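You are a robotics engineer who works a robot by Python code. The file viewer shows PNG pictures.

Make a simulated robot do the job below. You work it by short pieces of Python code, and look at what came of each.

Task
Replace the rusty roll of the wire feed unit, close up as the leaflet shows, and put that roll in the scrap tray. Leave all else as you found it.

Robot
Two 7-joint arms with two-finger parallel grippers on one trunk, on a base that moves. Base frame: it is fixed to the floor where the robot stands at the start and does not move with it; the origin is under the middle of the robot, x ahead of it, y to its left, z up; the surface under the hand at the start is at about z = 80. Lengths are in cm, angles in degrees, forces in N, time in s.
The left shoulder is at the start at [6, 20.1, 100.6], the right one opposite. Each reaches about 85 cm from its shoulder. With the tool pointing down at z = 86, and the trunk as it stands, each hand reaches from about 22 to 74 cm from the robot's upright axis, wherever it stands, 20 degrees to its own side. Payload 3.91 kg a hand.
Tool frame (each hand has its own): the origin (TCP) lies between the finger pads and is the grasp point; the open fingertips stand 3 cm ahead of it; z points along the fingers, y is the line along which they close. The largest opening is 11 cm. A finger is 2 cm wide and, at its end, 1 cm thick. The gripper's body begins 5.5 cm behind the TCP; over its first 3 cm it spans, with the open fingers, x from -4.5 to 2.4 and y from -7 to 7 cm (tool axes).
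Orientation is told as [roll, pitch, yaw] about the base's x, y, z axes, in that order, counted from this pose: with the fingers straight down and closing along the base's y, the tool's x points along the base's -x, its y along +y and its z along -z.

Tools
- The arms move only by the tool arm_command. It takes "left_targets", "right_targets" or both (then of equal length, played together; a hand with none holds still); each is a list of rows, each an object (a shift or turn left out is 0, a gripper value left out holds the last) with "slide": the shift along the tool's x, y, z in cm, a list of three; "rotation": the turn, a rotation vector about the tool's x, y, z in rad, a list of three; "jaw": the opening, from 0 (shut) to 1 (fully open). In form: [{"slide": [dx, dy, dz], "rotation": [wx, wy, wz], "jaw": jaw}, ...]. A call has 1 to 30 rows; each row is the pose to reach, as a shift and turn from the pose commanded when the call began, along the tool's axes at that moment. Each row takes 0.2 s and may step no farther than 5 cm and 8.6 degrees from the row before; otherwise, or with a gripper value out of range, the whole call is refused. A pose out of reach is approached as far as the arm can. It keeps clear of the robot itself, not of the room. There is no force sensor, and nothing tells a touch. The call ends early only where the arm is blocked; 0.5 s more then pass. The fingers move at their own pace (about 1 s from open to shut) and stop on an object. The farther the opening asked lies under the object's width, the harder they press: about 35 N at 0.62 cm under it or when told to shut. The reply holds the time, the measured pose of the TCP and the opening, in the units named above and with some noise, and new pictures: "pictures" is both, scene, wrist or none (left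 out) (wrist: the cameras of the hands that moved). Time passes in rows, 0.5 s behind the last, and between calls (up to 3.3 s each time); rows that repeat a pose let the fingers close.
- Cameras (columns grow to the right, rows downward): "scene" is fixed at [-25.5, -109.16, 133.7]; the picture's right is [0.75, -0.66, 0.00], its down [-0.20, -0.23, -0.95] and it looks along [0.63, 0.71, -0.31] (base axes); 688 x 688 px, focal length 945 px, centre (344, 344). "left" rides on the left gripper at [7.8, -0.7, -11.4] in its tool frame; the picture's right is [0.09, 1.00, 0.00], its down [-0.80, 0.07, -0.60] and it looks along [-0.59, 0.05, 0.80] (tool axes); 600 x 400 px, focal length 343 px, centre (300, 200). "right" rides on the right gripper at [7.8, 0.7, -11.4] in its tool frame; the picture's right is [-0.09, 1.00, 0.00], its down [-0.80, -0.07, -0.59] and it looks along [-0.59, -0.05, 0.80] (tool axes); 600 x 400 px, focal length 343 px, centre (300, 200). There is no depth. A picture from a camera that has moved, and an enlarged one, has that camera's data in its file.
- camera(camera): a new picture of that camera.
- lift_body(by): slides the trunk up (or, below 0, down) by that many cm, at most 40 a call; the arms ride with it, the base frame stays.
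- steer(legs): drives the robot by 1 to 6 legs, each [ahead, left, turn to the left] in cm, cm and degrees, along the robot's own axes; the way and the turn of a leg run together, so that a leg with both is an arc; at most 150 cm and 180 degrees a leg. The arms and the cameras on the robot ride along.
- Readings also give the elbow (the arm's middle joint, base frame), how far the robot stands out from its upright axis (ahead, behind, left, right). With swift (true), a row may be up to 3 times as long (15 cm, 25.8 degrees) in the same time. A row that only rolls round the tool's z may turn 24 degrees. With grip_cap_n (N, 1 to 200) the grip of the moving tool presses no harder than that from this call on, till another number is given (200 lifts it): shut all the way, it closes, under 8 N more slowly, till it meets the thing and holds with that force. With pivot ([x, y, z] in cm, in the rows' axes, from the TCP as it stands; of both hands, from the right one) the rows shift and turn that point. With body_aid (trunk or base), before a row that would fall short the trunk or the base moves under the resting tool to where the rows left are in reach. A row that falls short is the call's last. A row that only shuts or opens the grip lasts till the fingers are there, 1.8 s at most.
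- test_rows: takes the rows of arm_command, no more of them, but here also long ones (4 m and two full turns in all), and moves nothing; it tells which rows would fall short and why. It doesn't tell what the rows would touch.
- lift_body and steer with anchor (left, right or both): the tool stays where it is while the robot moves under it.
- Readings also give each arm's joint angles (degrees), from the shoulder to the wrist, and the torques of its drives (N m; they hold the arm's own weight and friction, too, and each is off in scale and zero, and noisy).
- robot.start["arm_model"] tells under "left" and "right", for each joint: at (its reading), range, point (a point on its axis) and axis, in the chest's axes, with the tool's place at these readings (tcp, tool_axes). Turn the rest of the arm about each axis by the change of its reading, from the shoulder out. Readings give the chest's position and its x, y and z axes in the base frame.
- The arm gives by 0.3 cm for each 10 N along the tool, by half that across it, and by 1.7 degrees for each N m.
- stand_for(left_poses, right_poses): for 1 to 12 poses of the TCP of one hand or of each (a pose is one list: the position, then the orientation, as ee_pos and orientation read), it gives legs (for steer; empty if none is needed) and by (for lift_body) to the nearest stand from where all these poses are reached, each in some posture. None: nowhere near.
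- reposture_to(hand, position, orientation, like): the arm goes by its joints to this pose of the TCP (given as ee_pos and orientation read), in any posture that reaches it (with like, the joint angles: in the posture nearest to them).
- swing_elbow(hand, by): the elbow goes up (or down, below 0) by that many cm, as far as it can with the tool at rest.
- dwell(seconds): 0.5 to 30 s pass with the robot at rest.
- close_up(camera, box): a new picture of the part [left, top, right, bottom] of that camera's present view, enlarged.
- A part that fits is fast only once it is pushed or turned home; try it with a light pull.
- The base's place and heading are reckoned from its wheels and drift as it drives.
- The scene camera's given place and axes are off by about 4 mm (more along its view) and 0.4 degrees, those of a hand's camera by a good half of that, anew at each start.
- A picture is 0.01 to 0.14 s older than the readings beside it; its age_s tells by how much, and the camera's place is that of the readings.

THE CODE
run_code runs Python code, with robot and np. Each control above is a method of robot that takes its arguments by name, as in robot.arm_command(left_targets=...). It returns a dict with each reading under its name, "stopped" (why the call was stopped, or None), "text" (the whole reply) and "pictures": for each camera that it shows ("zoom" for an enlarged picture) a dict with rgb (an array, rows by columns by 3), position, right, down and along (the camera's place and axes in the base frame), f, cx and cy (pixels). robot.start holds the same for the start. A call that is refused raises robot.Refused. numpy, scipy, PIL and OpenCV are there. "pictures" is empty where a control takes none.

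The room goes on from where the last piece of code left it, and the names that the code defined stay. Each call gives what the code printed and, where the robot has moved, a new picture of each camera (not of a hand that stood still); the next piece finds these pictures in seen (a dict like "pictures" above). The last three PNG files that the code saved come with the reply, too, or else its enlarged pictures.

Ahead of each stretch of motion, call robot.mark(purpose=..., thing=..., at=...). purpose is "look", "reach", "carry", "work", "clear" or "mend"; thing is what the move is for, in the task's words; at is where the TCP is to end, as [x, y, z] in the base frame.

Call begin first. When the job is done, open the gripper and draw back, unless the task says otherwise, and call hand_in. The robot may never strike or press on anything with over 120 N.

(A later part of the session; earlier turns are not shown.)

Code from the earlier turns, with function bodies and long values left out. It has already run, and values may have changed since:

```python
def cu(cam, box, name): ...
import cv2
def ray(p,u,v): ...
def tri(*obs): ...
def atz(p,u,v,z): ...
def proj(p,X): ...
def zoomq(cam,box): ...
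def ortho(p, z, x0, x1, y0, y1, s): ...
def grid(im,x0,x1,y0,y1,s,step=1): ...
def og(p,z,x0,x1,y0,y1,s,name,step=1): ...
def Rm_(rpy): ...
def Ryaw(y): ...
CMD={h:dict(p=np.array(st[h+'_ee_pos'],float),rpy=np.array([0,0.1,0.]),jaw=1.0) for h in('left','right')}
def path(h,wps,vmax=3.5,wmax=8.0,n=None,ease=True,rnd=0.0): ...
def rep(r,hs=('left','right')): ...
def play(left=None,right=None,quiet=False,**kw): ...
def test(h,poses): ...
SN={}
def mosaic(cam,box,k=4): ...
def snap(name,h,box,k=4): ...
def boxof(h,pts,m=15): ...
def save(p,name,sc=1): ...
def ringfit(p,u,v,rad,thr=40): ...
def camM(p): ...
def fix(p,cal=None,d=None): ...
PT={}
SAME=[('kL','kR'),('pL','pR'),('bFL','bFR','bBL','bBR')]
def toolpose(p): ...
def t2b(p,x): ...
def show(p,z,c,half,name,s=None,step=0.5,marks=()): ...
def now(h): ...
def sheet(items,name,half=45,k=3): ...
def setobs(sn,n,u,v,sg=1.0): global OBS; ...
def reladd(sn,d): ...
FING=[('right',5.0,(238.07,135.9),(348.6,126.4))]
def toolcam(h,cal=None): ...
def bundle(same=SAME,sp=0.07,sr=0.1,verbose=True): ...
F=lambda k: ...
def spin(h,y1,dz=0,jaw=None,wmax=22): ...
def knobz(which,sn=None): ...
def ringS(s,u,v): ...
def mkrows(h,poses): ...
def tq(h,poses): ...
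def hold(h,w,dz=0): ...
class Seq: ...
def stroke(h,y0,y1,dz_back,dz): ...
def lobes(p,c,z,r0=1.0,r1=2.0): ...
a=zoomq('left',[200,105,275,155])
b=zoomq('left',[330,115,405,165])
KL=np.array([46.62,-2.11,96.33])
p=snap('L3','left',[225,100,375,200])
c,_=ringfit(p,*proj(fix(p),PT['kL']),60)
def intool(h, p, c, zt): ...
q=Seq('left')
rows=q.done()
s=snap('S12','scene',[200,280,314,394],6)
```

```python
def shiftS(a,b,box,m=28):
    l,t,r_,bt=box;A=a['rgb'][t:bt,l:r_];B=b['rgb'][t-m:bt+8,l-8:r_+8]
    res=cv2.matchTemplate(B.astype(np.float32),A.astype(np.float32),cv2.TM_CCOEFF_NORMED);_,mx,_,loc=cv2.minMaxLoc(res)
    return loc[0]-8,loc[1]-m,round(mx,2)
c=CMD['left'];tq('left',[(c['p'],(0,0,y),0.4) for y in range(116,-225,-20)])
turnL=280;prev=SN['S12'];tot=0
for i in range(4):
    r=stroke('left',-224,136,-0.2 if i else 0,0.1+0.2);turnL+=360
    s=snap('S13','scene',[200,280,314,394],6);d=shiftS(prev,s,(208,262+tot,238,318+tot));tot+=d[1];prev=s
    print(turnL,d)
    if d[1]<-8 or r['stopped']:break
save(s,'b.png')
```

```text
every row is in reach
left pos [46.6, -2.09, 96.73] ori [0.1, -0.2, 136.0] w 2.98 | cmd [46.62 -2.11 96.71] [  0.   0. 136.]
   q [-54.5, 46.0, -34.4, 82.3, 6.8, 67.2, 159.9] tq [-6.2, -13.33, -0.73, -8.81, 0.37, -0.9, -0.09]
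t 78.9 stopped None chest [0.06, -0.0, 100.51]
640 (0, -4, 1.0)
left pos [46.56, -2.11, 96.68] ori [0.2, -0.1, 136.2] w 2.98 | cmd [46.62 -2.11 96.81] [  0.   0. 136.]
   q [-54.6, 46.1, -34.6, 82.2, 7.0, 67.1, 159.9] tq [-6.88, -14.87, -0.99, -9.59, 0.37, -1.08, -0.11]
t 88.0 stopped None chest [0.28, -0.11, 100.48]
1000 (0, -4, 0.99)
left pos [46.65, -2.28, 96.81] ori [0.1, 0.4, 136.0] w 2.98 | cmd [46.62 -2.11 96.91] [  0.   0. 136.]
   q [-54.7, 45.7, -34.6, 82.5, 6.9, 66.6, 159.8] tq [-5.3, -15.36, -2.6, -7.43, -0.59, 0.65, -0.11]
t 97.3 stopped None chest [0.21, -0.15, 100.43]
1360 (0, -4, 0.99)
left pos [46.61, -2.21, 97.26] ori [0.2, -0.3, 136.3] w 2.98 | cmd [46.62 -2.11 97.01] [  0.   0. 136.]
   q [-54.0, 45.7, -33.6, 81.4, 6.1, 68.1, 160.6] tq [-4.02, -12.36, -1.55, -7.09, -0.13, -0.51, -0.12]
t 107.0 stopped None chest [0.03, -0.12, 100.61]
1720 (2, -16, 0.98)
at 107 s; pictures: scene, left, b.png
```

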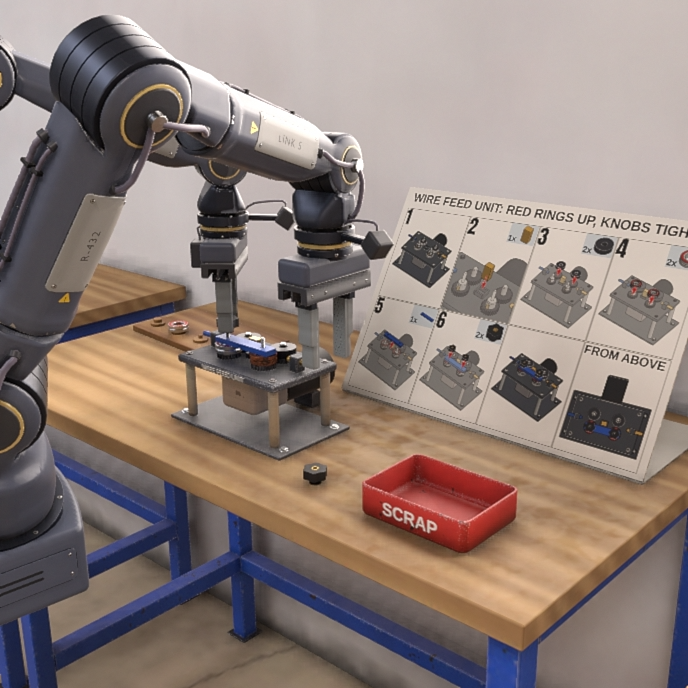

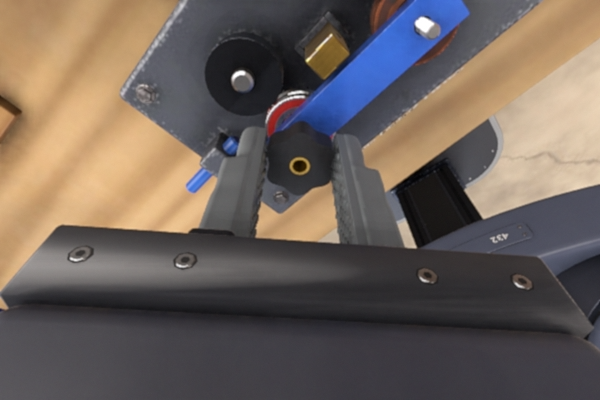

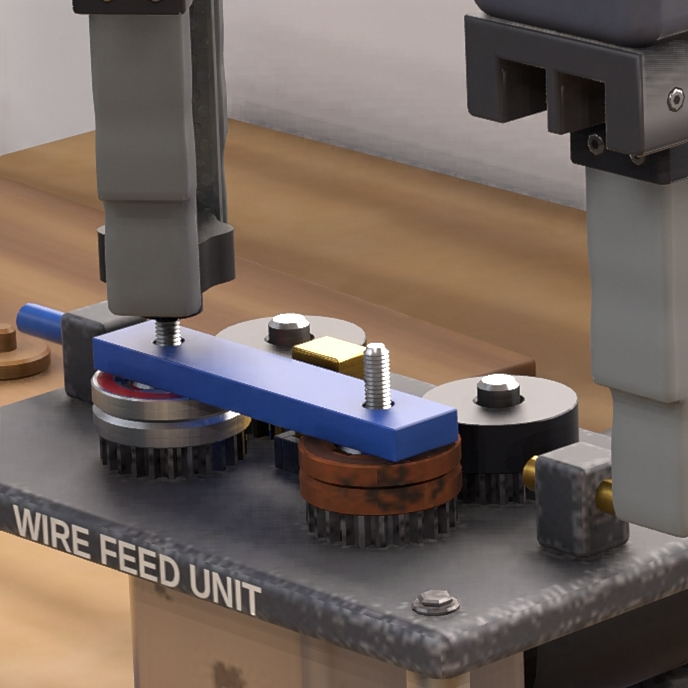

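```python
p=snap('L4','left',[225,100,375,200]);RINGL,_=ringfit(p,299,266,60);print(RINGL)
c=CMD['left']['p']
robot.mark(purpose='carry',thing='left knob to the table',at=[46,17,83.4])
q=Seq('left');q.add(path('left',[(c+[0,0,1.6],136,None)],vmax=0.8,ease=False))
q.add(path('left',[((46.5,3,100.5),120,None),((46,15.5,97),80,None),((46,17,90),66,None),((46,17,84.2),66,None)],rnd=1.2))
q.add([((46,17,z),(0,0,66),0) for z in(83.7,83.4,83.25,83.2)])
rows=q.done();print(len(rows));tq('left',rows)
r=play(left=rows);now('left')
```

```text
(299.23096466064453, 264.3060531616211)
19
every row is in reach
left pos [45.81, 17.07, 83.68] ori [0.1, -0.2, 66.2] w 2.98 | cmd [46.  17.  83.2] [ 0.  0. 66.]
   q [-23.3, 39.9, -23.2, 104.1, -8.7, 40.3, 77.7] tq [-5.36, -8.84, 1.0, -1.99, 0.25, -0.23, -0.06]
t 110.9 stopped None chest [0.02, -0.07, 100.63]
left now [46.086 17.407 83.634] [-0.05  -0.25  66.129] err [0.086 0.407 0.434]
at 111 s; pictures: scene, left, 187_zoom.png
```

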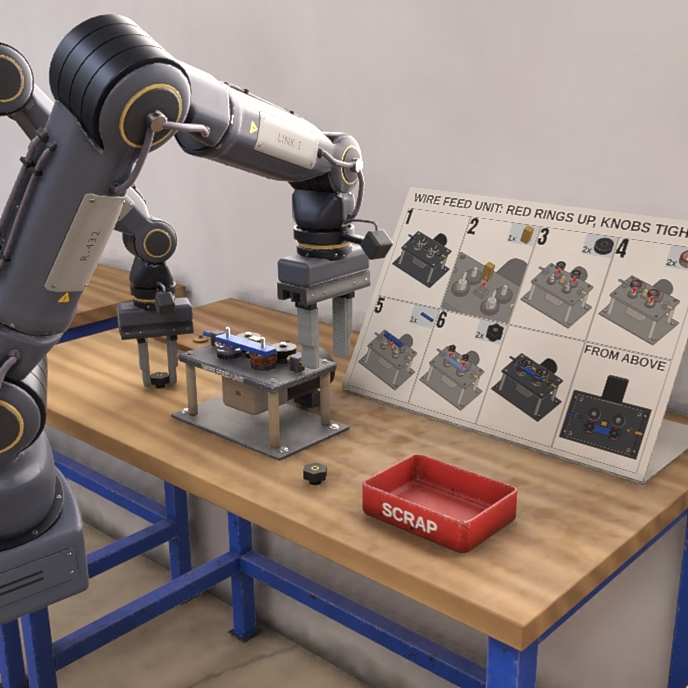

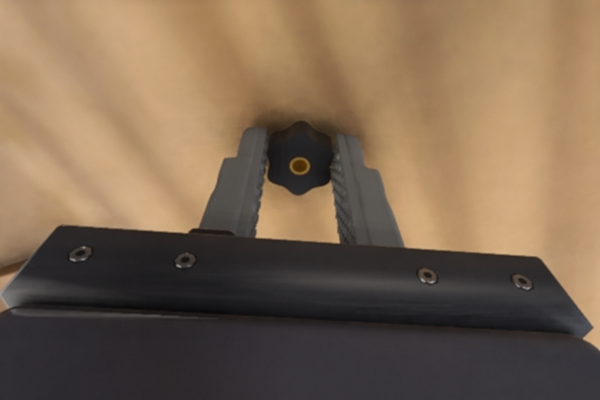

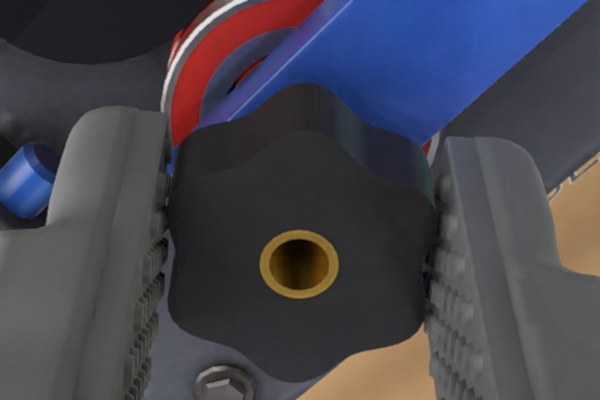

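```python
PARK_L=dict(p=np.array([46,17,83.45]),yaw=66)
robot.mark(purpose='clear',thing='left knob, standing on the table',at=[46,17,88])
q=Seq('left');q.add(hold('left',4.6,0.15));q.add(path('left',[((46,17,87.5),66,None)],vmax=2.2,ease=False));r=play(left=q.done(),quiet=True)
robot.mark(purpose='reach',thing='spare roll',at=[62,36.8,84.9])
r=play(left=path('left',[((50,22,92),50,None),((61.5,36.5,91),10,6.0)],rnd=1.0))
p=snap('L5','left',[0,0,600,300]);save(p,'a.png',0.5)
z=zoomq('left',[255,70,345,130]);save(z,'b.png')
```

```text
left pos [61.57, 36.48, 91.08] ori [-0.2, 0.1, 10.0] w 5.99 | cmd [61.5 36.5 91. ] [ 0.  0. 10.]
   q [7.7, 50.2, -9.6, 50.6, -12.3, 75.1, -0.9] tq [-6.91, -16.54, 1.34, -6.09, 0.15, 0.06, -0.17]
t 115.8 stopped None chest [0.24, 0.05, 100.56]
at 116 s; pictures: scene, left, a.png, b.png
```

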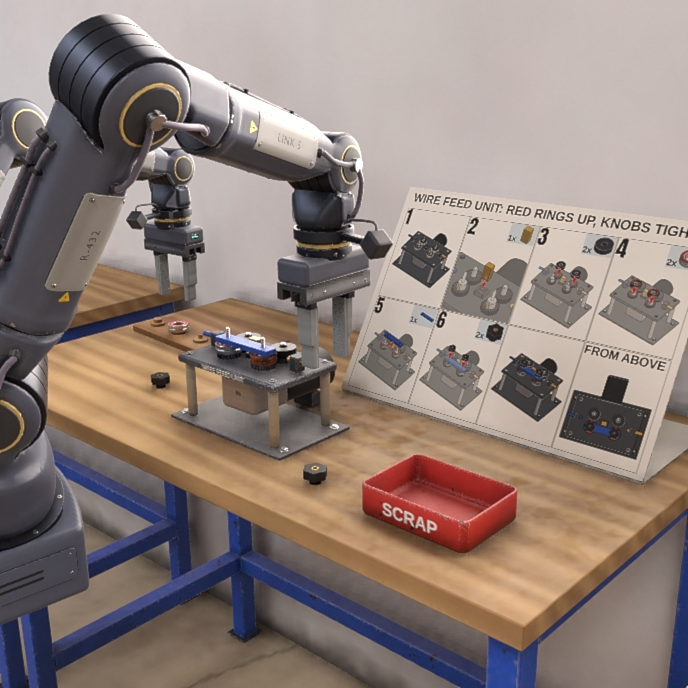

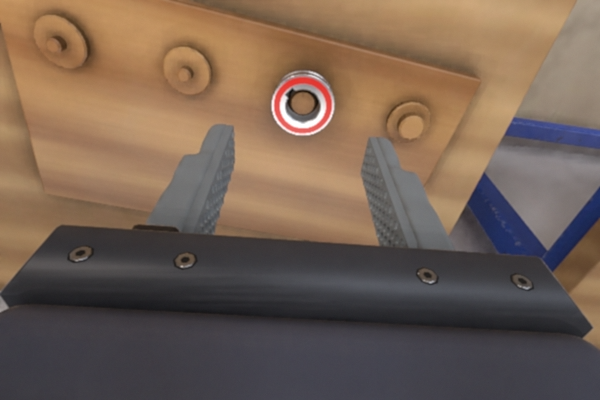

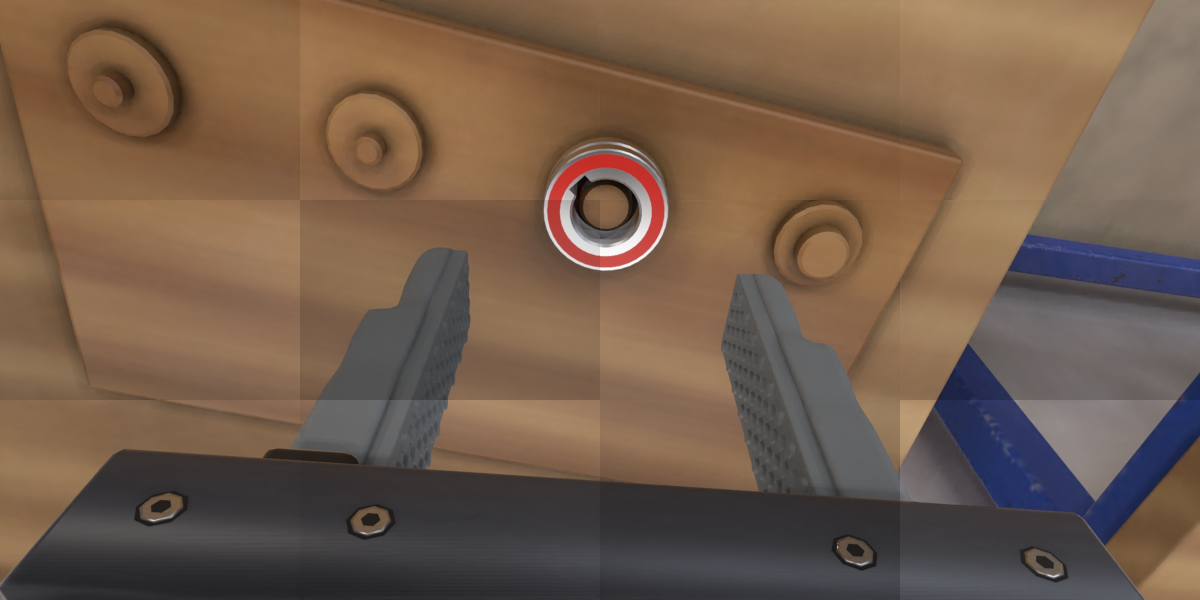

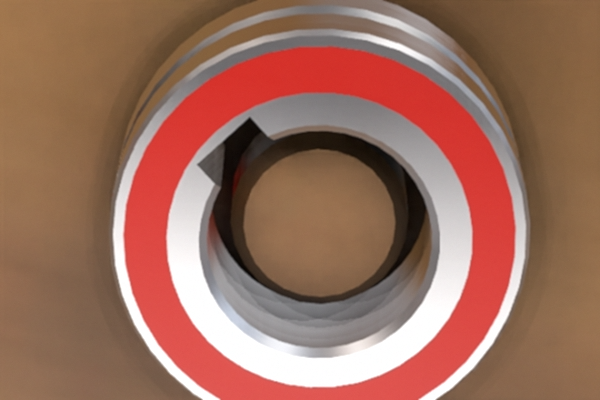

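```python
z['cam']='left';SN['L5z']=z
UY=np.degrees(np.arctan2(*(PT['kL']-PT['kR'])[[1,0]]))-90
print('unit yaw',UY,np.degrees(np.arctan2(*(PT['bFL']-PT['bFR'])[[1,0]]))-90,np.degrees(np.arctan2(*(PT['bBL']-PT['bBR'])[[1,0]]))-90,np.linalg.norm(PT['kL']-PT['kR']))
UY=6.6
ex=np.array([np.cos(np.radians(UY)),np.sin(np.radians(UY)),0]);ey=np.array([-ex[1],ex[0],0])
MID=(PT['kL']+PT['kR'])/2
G=MID-2.35*ey;G[2]=0;print(G)
OFFR=np.array([-0.02,-0.1,0.3])
robot.mark(purpose='reach',thing='blue bar',at=[G[0],G[1],95.05])
rows=path('right',[((46.5,-12,100.5),-40,3.6),(G+[0,0,98.2]-OFFR,UY-90,3.4)],rnd=1.0);print(len(rows));tq('right',rows)
r=play(right=rows);now('right')
p=snap('R12','right',[150,0,450,300]);save(p,'a.png',0.7)
s=snap('S14','scene',[200,280,314,394],6);save(s,'b.png')
```

```text
unit yaw 6.494429836713621 6.698082946612416 6.61540286413441 7.226249566665184
[47.237 -8.013  0.   ]
25
every row is in reach
right pos [47.35, -7.92, 98.2] ori [-0.1, 0.0, -83.5] w 3.48 | cmd [47.257 -7.913 97.9  ] [  0.    0.  -83.4]
   q [-18.9, 31.8, 6.1, 88.7, -22.7, 69.8, 117.7] tq [-5.05, -12.12, 2.63, -5.64, -0.07, -0.06, 0.09]
t 121.1 stopped None chest [0.26, 0.1, 100.57]
right now [47.267 -8.036 98.167] [ -0.203   0.19  -83.542] err [ 0.011 -0.123  0.267]
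at 121 s; pictures: scene, right, a.png, b.png
```

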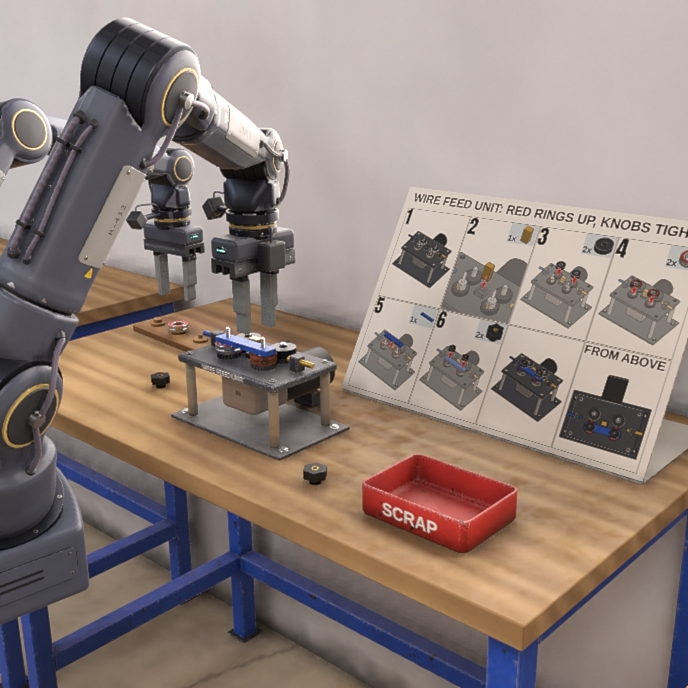

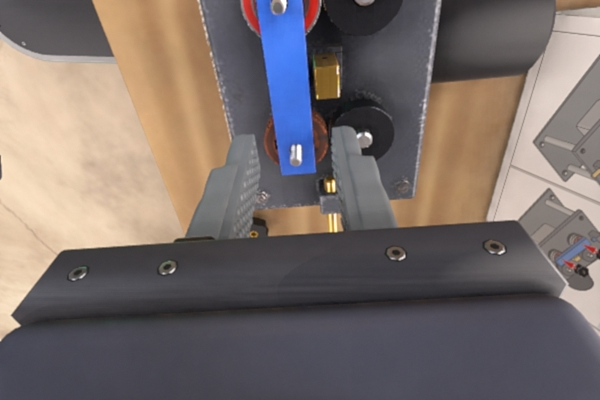

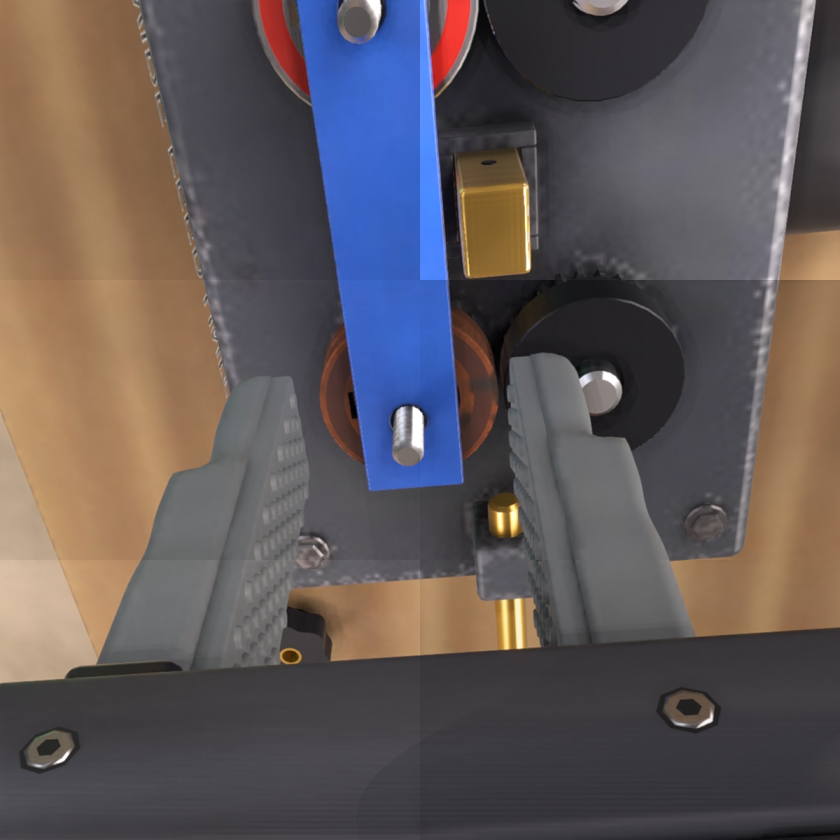

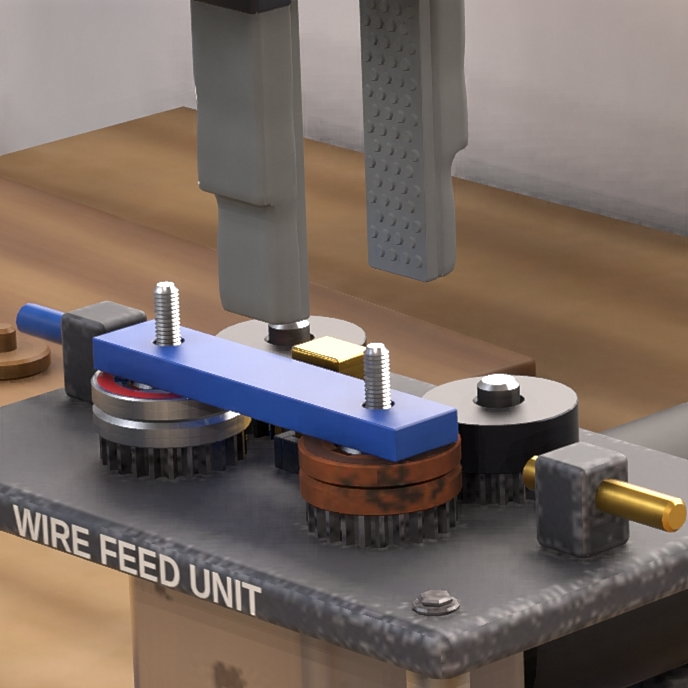

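```python
PT['sL']=np.r_[PT['kL'][:2],94.05];PT['sR']=np.r_[PT['kR'][:2],94.05]
sheet([('R12',n) for n in['sL','sR','pR','bBR','bFR']]+[('S14',n) for n in['sL','sR','pR','pL','bFR']],'a.png',half=50)
for x in[(1,1.8,3),(-1,1.8,3),(-1,-1.8,3)]:
    print(x,proj(fix(SN['S14']),t2b(SN['R12'],x)))
def circ(p,im,c,r,col=(0,255,0)):
    pts=np.array([proj(p,(c[0]+r*np.cos(a),c[1]+r*np.sin(a),c[2])) for a in np.linspace(0,2*np.pi,60)])
    for u,v in pts: cv2.circle(im,(int(round(u-.5)),int(round(v-.5))),0,col,-1)
im=SN['S14']['rgb'].copy();S_=fix(SN['S14'])
circ(S_,im,np.r_[PT['pR'][:2],91.75],1.8);circ(S_,im,np.r_[PT['kR'][:2],91.6],1.8);circ(S_,im,np.r_[PT['kR'][:2],90.4],1.8,(255,255,0))
save(im[300:600,250:650],'b.png',2.5)
```

```text
(1, 1.8, 3) [365.946 263.69 ]
(-1, 1.8, 3) [425.406 280.795]
(-1, -1.8, 3) [309.467 315.317]
at 121 s; pictures: a.png, b.png
```

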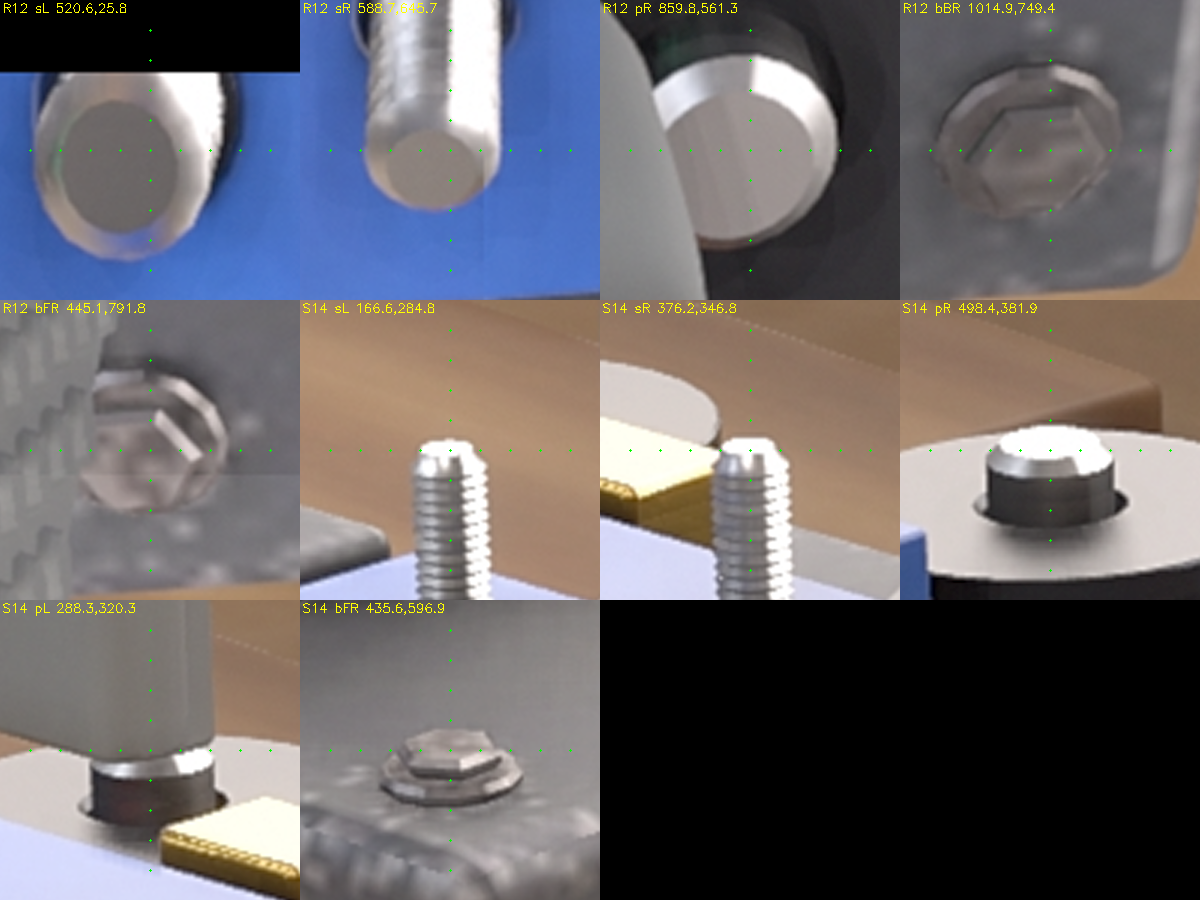

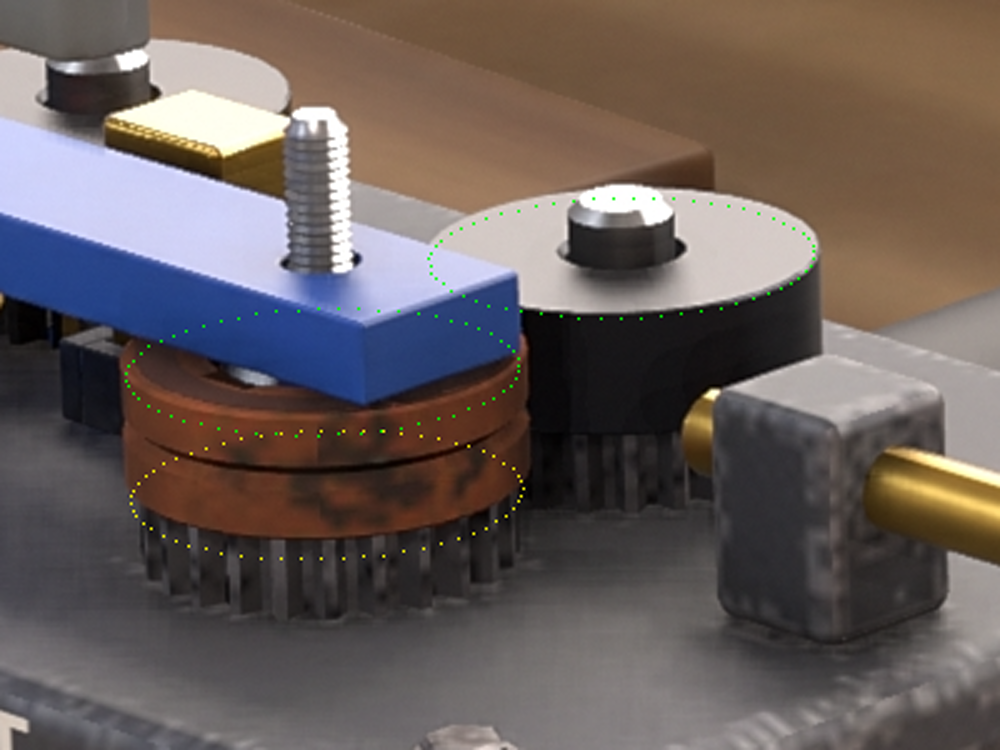

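```python
reladd('R12',{'sL':(-9.7,5.3),'sR':(-5,6.7),'pR':(-5.5,5.3,1.5),'bBR':(-4.5,5,1.5),'bFR':(-6,5,2)})
reladd('S14',{'sL':(0,-.8),'sR':(-.3,-1.2),'pR':(0,-1.7),'bFR':(0,-1)})
SAME.append(('sL','sR'))
bundle(SAME)
```

```text
cost 29.90508168466663 56 finger [0.006 0.073 0.001]
left [ 0.087 -0.012  0.196 -0.093 -0.261 -0.063] +- [0.04  0.082 0.129 0.13  0.126 0.106]
right [ 0.226  0.071 -0.284 -0.095  0.013  0.144] +- [0.034 0.08  0.129 0.112 0.104 0.102]
scene [ 0.12   0.187 -0.008 -0.094 -0.082  0.249] +- [0.273 0.291 0.421 0.134 0.121 0.154]
bBL [52.843  3.702 90.097] +- [0.045 0.054 0.146]
bBR [ 54.828 -13.467  90.105] +- [0.045 0.051 0.146]
bFL [42.845  2.532 90.1  ] +- [0.037 0.047 0.145]
bFR [ 44.857 -14.629  90.094] +- [0.036 0.048 0.144]
kL [46.548 -2.097 94.695] +- [0.03  0.042 0.141]
kR [47.364 -9.272 94.705] +- [0.03  0.04  0.141]
pL [50.32  -1.655 92.299] +- [0.033 0.043 0.144]
pR [51.164 -8.841 92.303] +- [0.034 0.041 0.144]
sL [46.538 -2.091 94.093] +- [0.037 0.048 0.143]
sR [47.377 -9.27  94.094] +- [0.035 0.046 0.142]
  d L0 [-0.007  0.015  0.025 -0.012 -0.03  -0.006] tcp [ 45.129  18.055 110.511] -cmd [0.119 0.145 0.011] read [ 45.01  17.91 110.5 ]
  d L1 [-0.063 -0.083  0.009 -0.025  0.049 -0.032] tcp [ 46.091   1.531 104.641] -cmd [0.091 0.031 0.141] read [ 46.11   1.43 104.58]
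  d L2 [-0.068 -0.112  0.019 -0.007  0.001  0.007] tcp [46.33  -2.194 99.042] -cmd [-0.12   0.006  0.042] read [46.39 -2.17 99.02]
  d R0 [-0.059 -0.057  0.022  0.065 -0.009  0.005] tcp [ 41.584 -16.049 115.738] -cmd [ 0.044 -0.069  0.138] read [ 41.54 -15.98 115.6 ]
  d R1 [ 0.039  0.149 -0.065 -0.032  0.008  0.031] tcp [ 45.339 -11.571 105.718] -cmd [-0.161 -0.071  0.218] read [ 45.47 -11.56 105.73]
  d R12 [ 0.067  0.038 -0.061  0.019 -0.019  0.003] tcp [47.334 -7.999 98.106] -cmd [ 0.077 -0.086  0.206] read [47.35 -7.92 98.2 ]
  d R2 [ 0.028  0.039 -0.036 -0.016  0.03   0.006] tcp [47.295 -9.669 99.85 ] -cmd [-0.005 -0.119  0.35 ] read [47.26 -9.72 99.9 ]
  d R3 [ 0.035 -0.039  0.071 -0.001  0.034 -0.031] tcp [47.264 -9.411 96.638] -cmd [-0.036 -0.141  0.338] read [47.28 -9.38 96.69]
  d R5 [ 0.019  0.072  0.019 -0.03  -0.016 -0.048] tcp [47.393 -9.272 96.464] -cmd [ 0.013 -0.122  0.284] read [47.37 -9.24 96.57]
at 121 s; pictures: none, as the robot has not moved
```

```python
BAR=np.array([47.19,-7.92,94.85])
q=Seq('right');q.add(path('right',[(BAR,UY-90,3.1)],vmax=1.2));q.add(hold('right',0));r=play(right=q.done());now('right')
p=snap('R13','right',[150,0,450,300]);save(p,'a.png',0.7)
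s=snap('S15','scene',[200,280,314,394],6);save(s,'b.png')
```

```text
right pos [47.16, -7.9, 95.24] ori [0.0, 0.0, -83.4] w 1.9 | cmd [47.19 -7.92 94.85] [  0.    0.  -83.4]
   q [-18.5, 33.7, 5.2, 91.7, -23.7, 64.8, 118.5] tq [-4.54, -12.61, 2.52, -5.59, -0.08, 0.11, 0.06]
t 123.1 stopped None chest [0.26, 0.1, 100.57]
right now [47.192 -8.006 95.262] [  0.102   0.051 -83.386] err [ 0.002 -0.086  0.412]
at 123 s; pictures: scene, right, a.png, b.png
```

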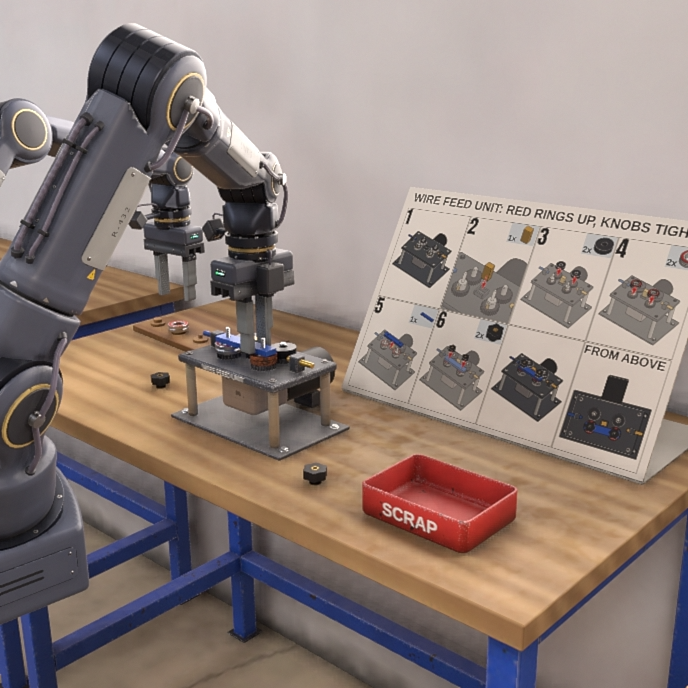

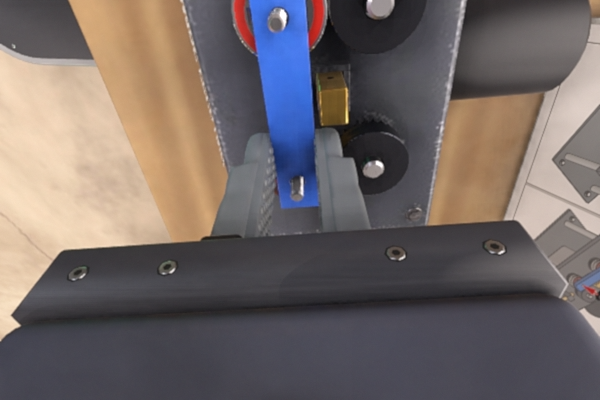

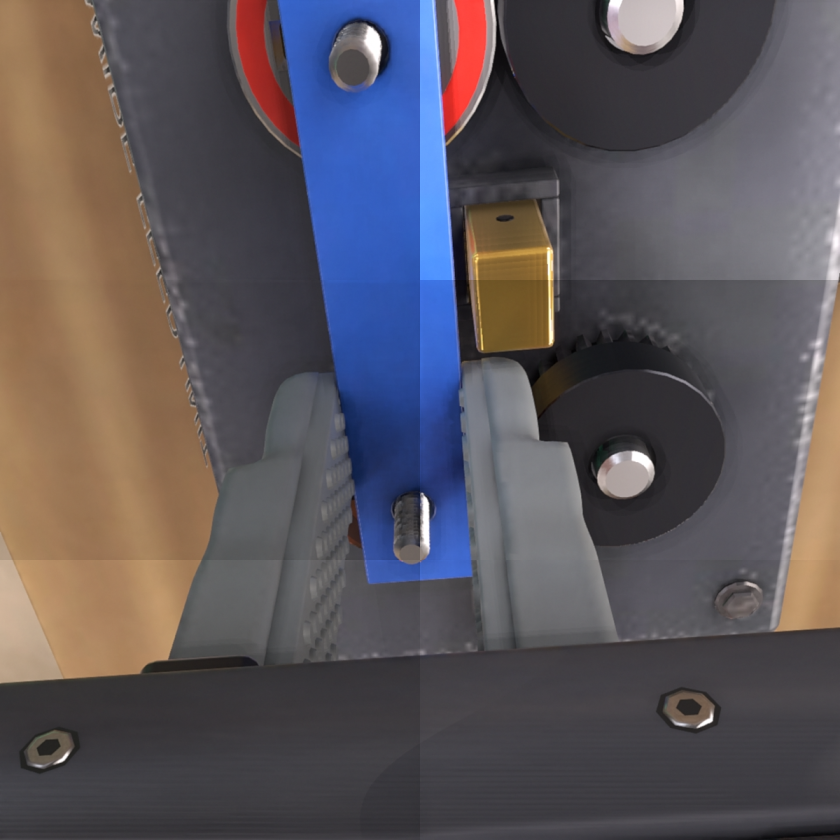

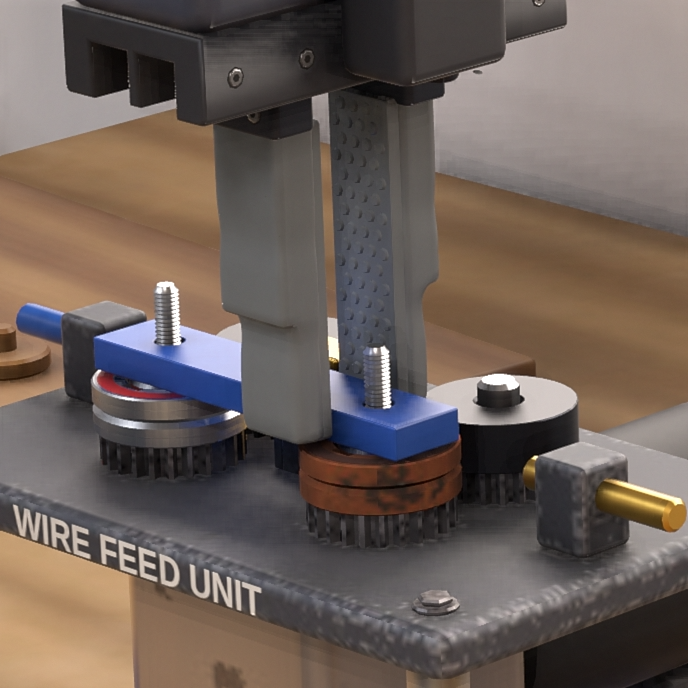

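```python
robot.mark(purpose='carry',thing='blue bar, off the studs and to the table',at=[56,-28.5,83.1])
r=play(right=[(BAR+[0,0,z],(0,0,UY-90),0) for z in(0.2,0.6,1.1,1.7,2.3,2.9,3.2)]);now('right')
p=snap('R14','right',[150,0,450,300]);save(p,'a.png',0.7)
s=snap('S16','scene',[200,280,314,394],6);save(s,'b.png')
```

```text
right pos [46.99, -7.92, 98.49] ori [0.1, 0.0, -83.4] w 1.9 | cmd [47.19 -7.92 98.05] [  0.    0.  -83.4]
   q [-19.6, 31.4, 5.6, 89.1, -22.6, 69.7, 117.8] tq [-4.76, -11.81, 2.7, -6.3, -0.08, 0.13, 0.08]
t 124.8 stopped None chest [0.26, 0.1, 100.57]
right now [47.1   -7.966 98.305] [  0.06    0.107 -83.405] err [-0.09  -0.046  0.255]
at 125 s; pictures: scene, right, a.png, b.png
```

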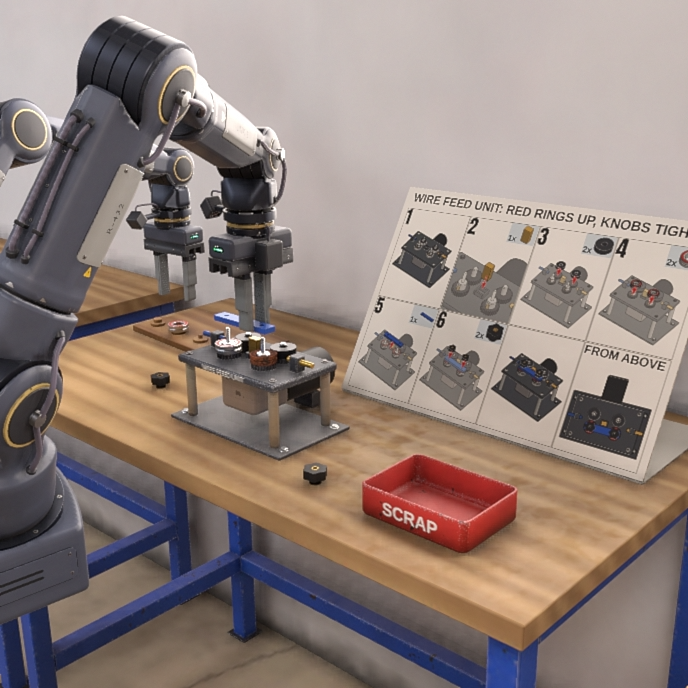

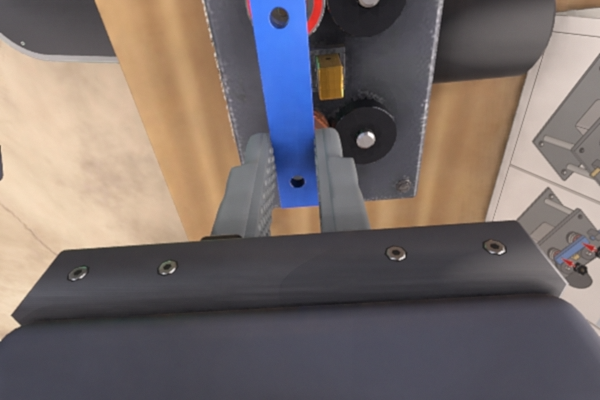

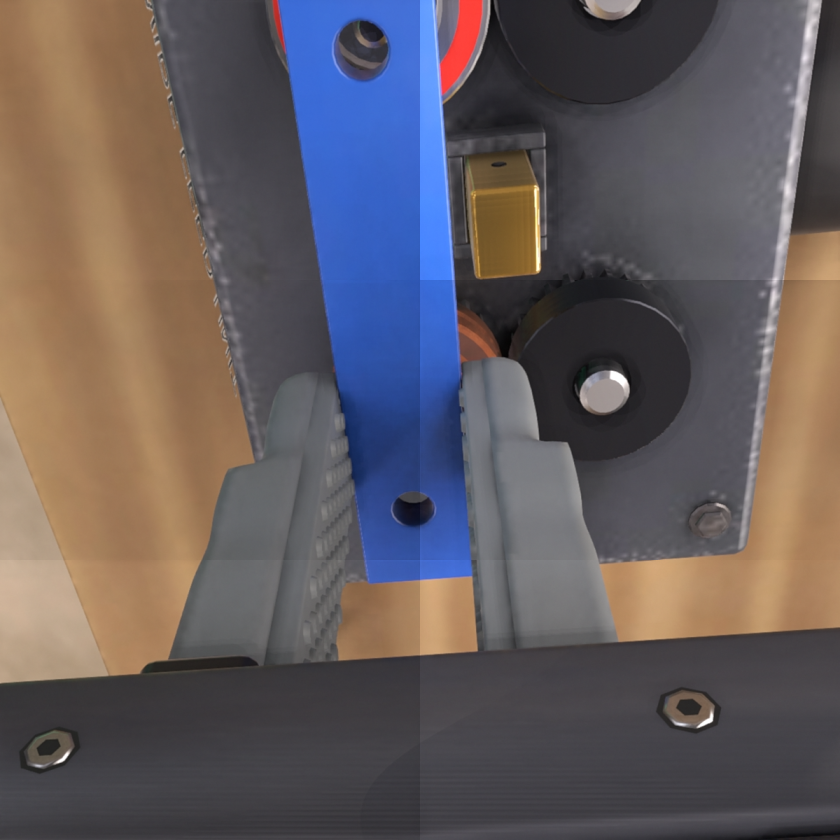

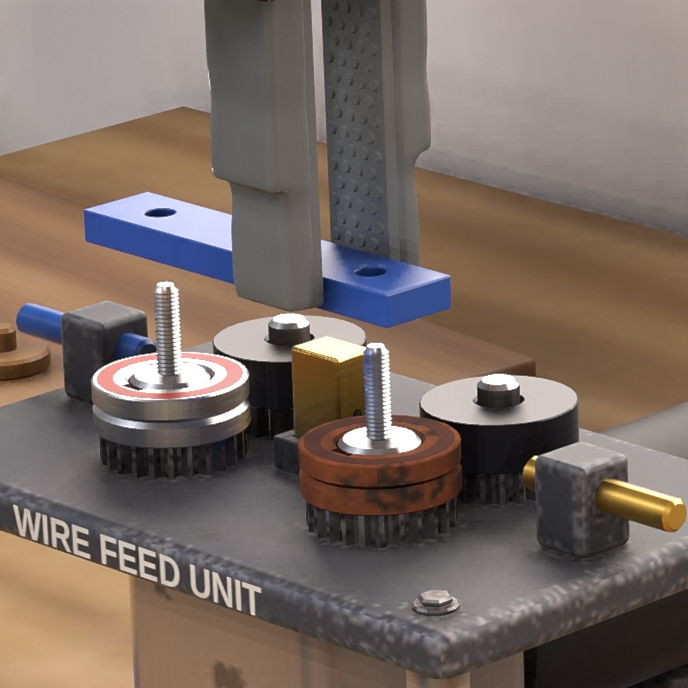

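```python
q=Seq('right')
q.add(path('right',[((48.5,-12,99.5),None,None),((55.5,-27.5,98),None,None),((56,-28.5,91),None,None),((56,-28.5,83.9),None,None)],vmax=3.2,rnd=1.0))
q.add([((56,-28.5,z),(0,0,UY-90),0) for z in(83.3,83.0,82.85,82.78)])
rows=q.done();tq('right',rows)
r=play(right=rows);now('right')
s=snap('S17','scene',[310,360,424,474],6);save(s,'b.png')
```

```text
every row is in reach
right pos [56.17, -28.66, 83.12] ori [0.1, 0.1, -83.4] w 1.9 | cmd [ 56.   -28.5   82.78] [  0.    0.  -83.4]
   q [8.2, 46.2, 0.4, 78.0, -24.6, 55.3, 89.5] tq [-6.04, -15.69, 2.24, -3.75, -0.14, 0.11, 0.07]
t 128.7 stopped None chest [0.28, 0.05, 100.57]
right now [ 55.991 -28.759  82.913] [  0.086   0.04  -83.516] err [-0.009 -0.259  0.133]
at 129 s; pictures: scene, right, b.png
```

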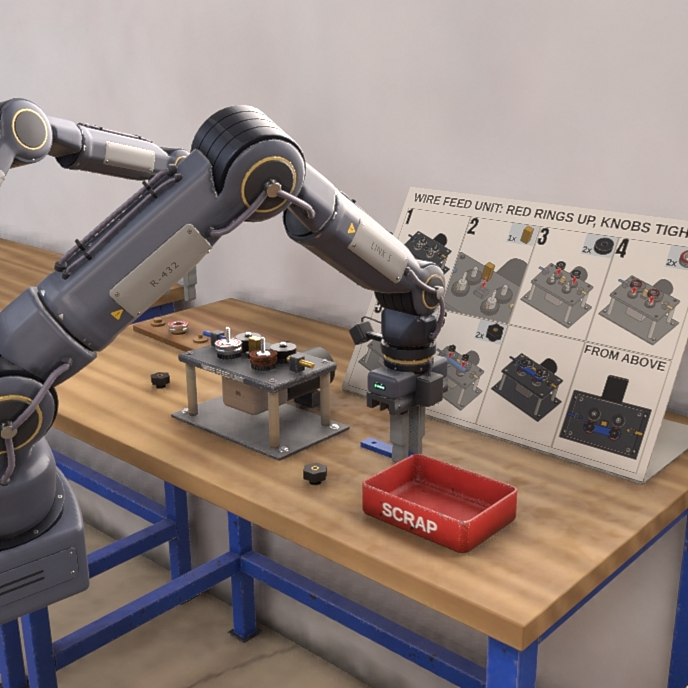

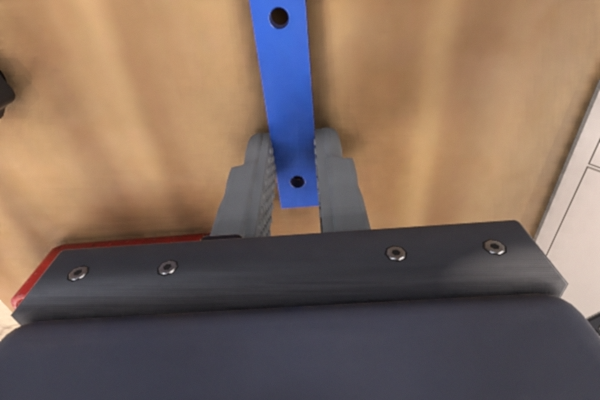

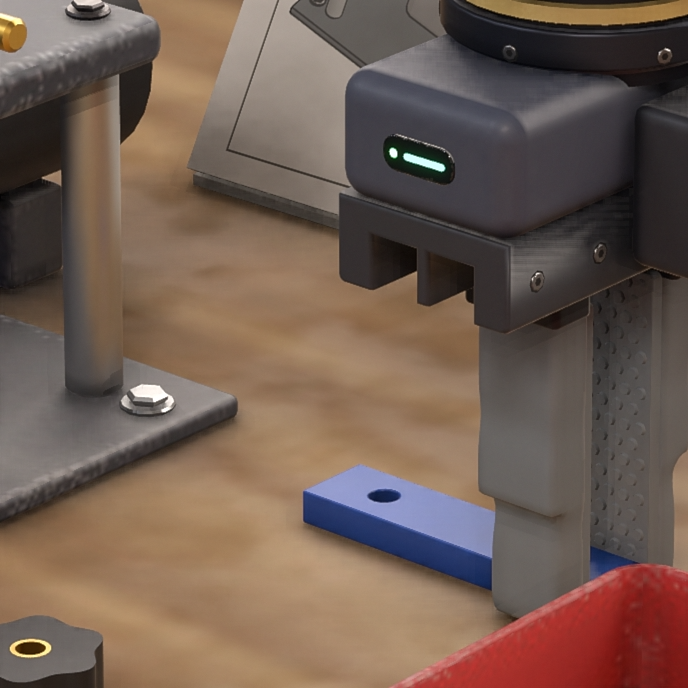

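```python
robot.mark(purpose='clear',thing='blue bar, lying on the table',at=[56,-28.5,88])
r=play(right=[((56,-28.5,82.7),(0,0,UY-90),0),((56,-28.5,82.7),(0,0,UY-90),3.4/11)])
s=snap('S18','scene',[310,360,424,474],6);print(shiftS(SN['S17'],s,(300,455,420,540)))
p=snap('R15','right',[150,0,450,300])
PARK_B=dict(p=np.array([56,-28.5,82.75]),yaw=UY-90)
r=play(right=path('right',[((56,-28.5,87),None,None)],vmax=2.2,ease=False),quiet=True)
robot.mark(purpose='reach',thing='rusty roll',at=[47.37,-9.27,93.8])
rows=path('right',[((55,-27,98),-65,None),((49,-13,100),-5,4.5),((47.37,-9.17,97.6),9.6,4.5)],rnd=1.2);tq('right',rows)
r=play(right=rows);now('right')
p=snap('R16','right',[0,0,600,300]);
z=zoomq('right',[220,70,370,170]);z['cam']='right';SN['R16z']=z;save(z,'a.png',1.5)
sheet([('R16',n) for n in['sL','sR','pR','pL','bBR','bFR','bFL','bBL']],'b.png',half=50)
```

```text
right pos [55.97, -28.42, 83.09] ori [0.0, 0.1, -83.5] w 3.39 | cmd [ 56.  -28.5  82.7] [  0.    0.  -83.4]
   q [8.1, 46.3, 0.3, 78.0, -24.6, 55.3, 89.6] tq [-6.19, -16.43, 2.3, -4.77, -0.14, 0.01, 0.13]
t 129.6 stopped None chest [0.29, 0.05, 100.56]
(-1, 0, 1.0)
every row is in reach
right pos [47.38, -9.17, 97.95] ori [-0.1, 0.1, 9.3] w 4.48 | cmd [47.37 -9.17 97.6 ] [0.  0.  9.6]
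   q [-6.1, 32.6, 22.6, 89.7, -31.7, 72.3, 30.2] tq [-4.48, -12.67, 3.98, -5.84, 0.0, 0.08, 0.12]
t 134.1 stopped None chest [0.26, 0.09, 100.57]
right now [47.447 -9.232 97.832] [-0.155  0.145  9.327] err [ 0.077 -0.062  0.232]
at 134 s; pictures: scene, right, a.png, b.png
```

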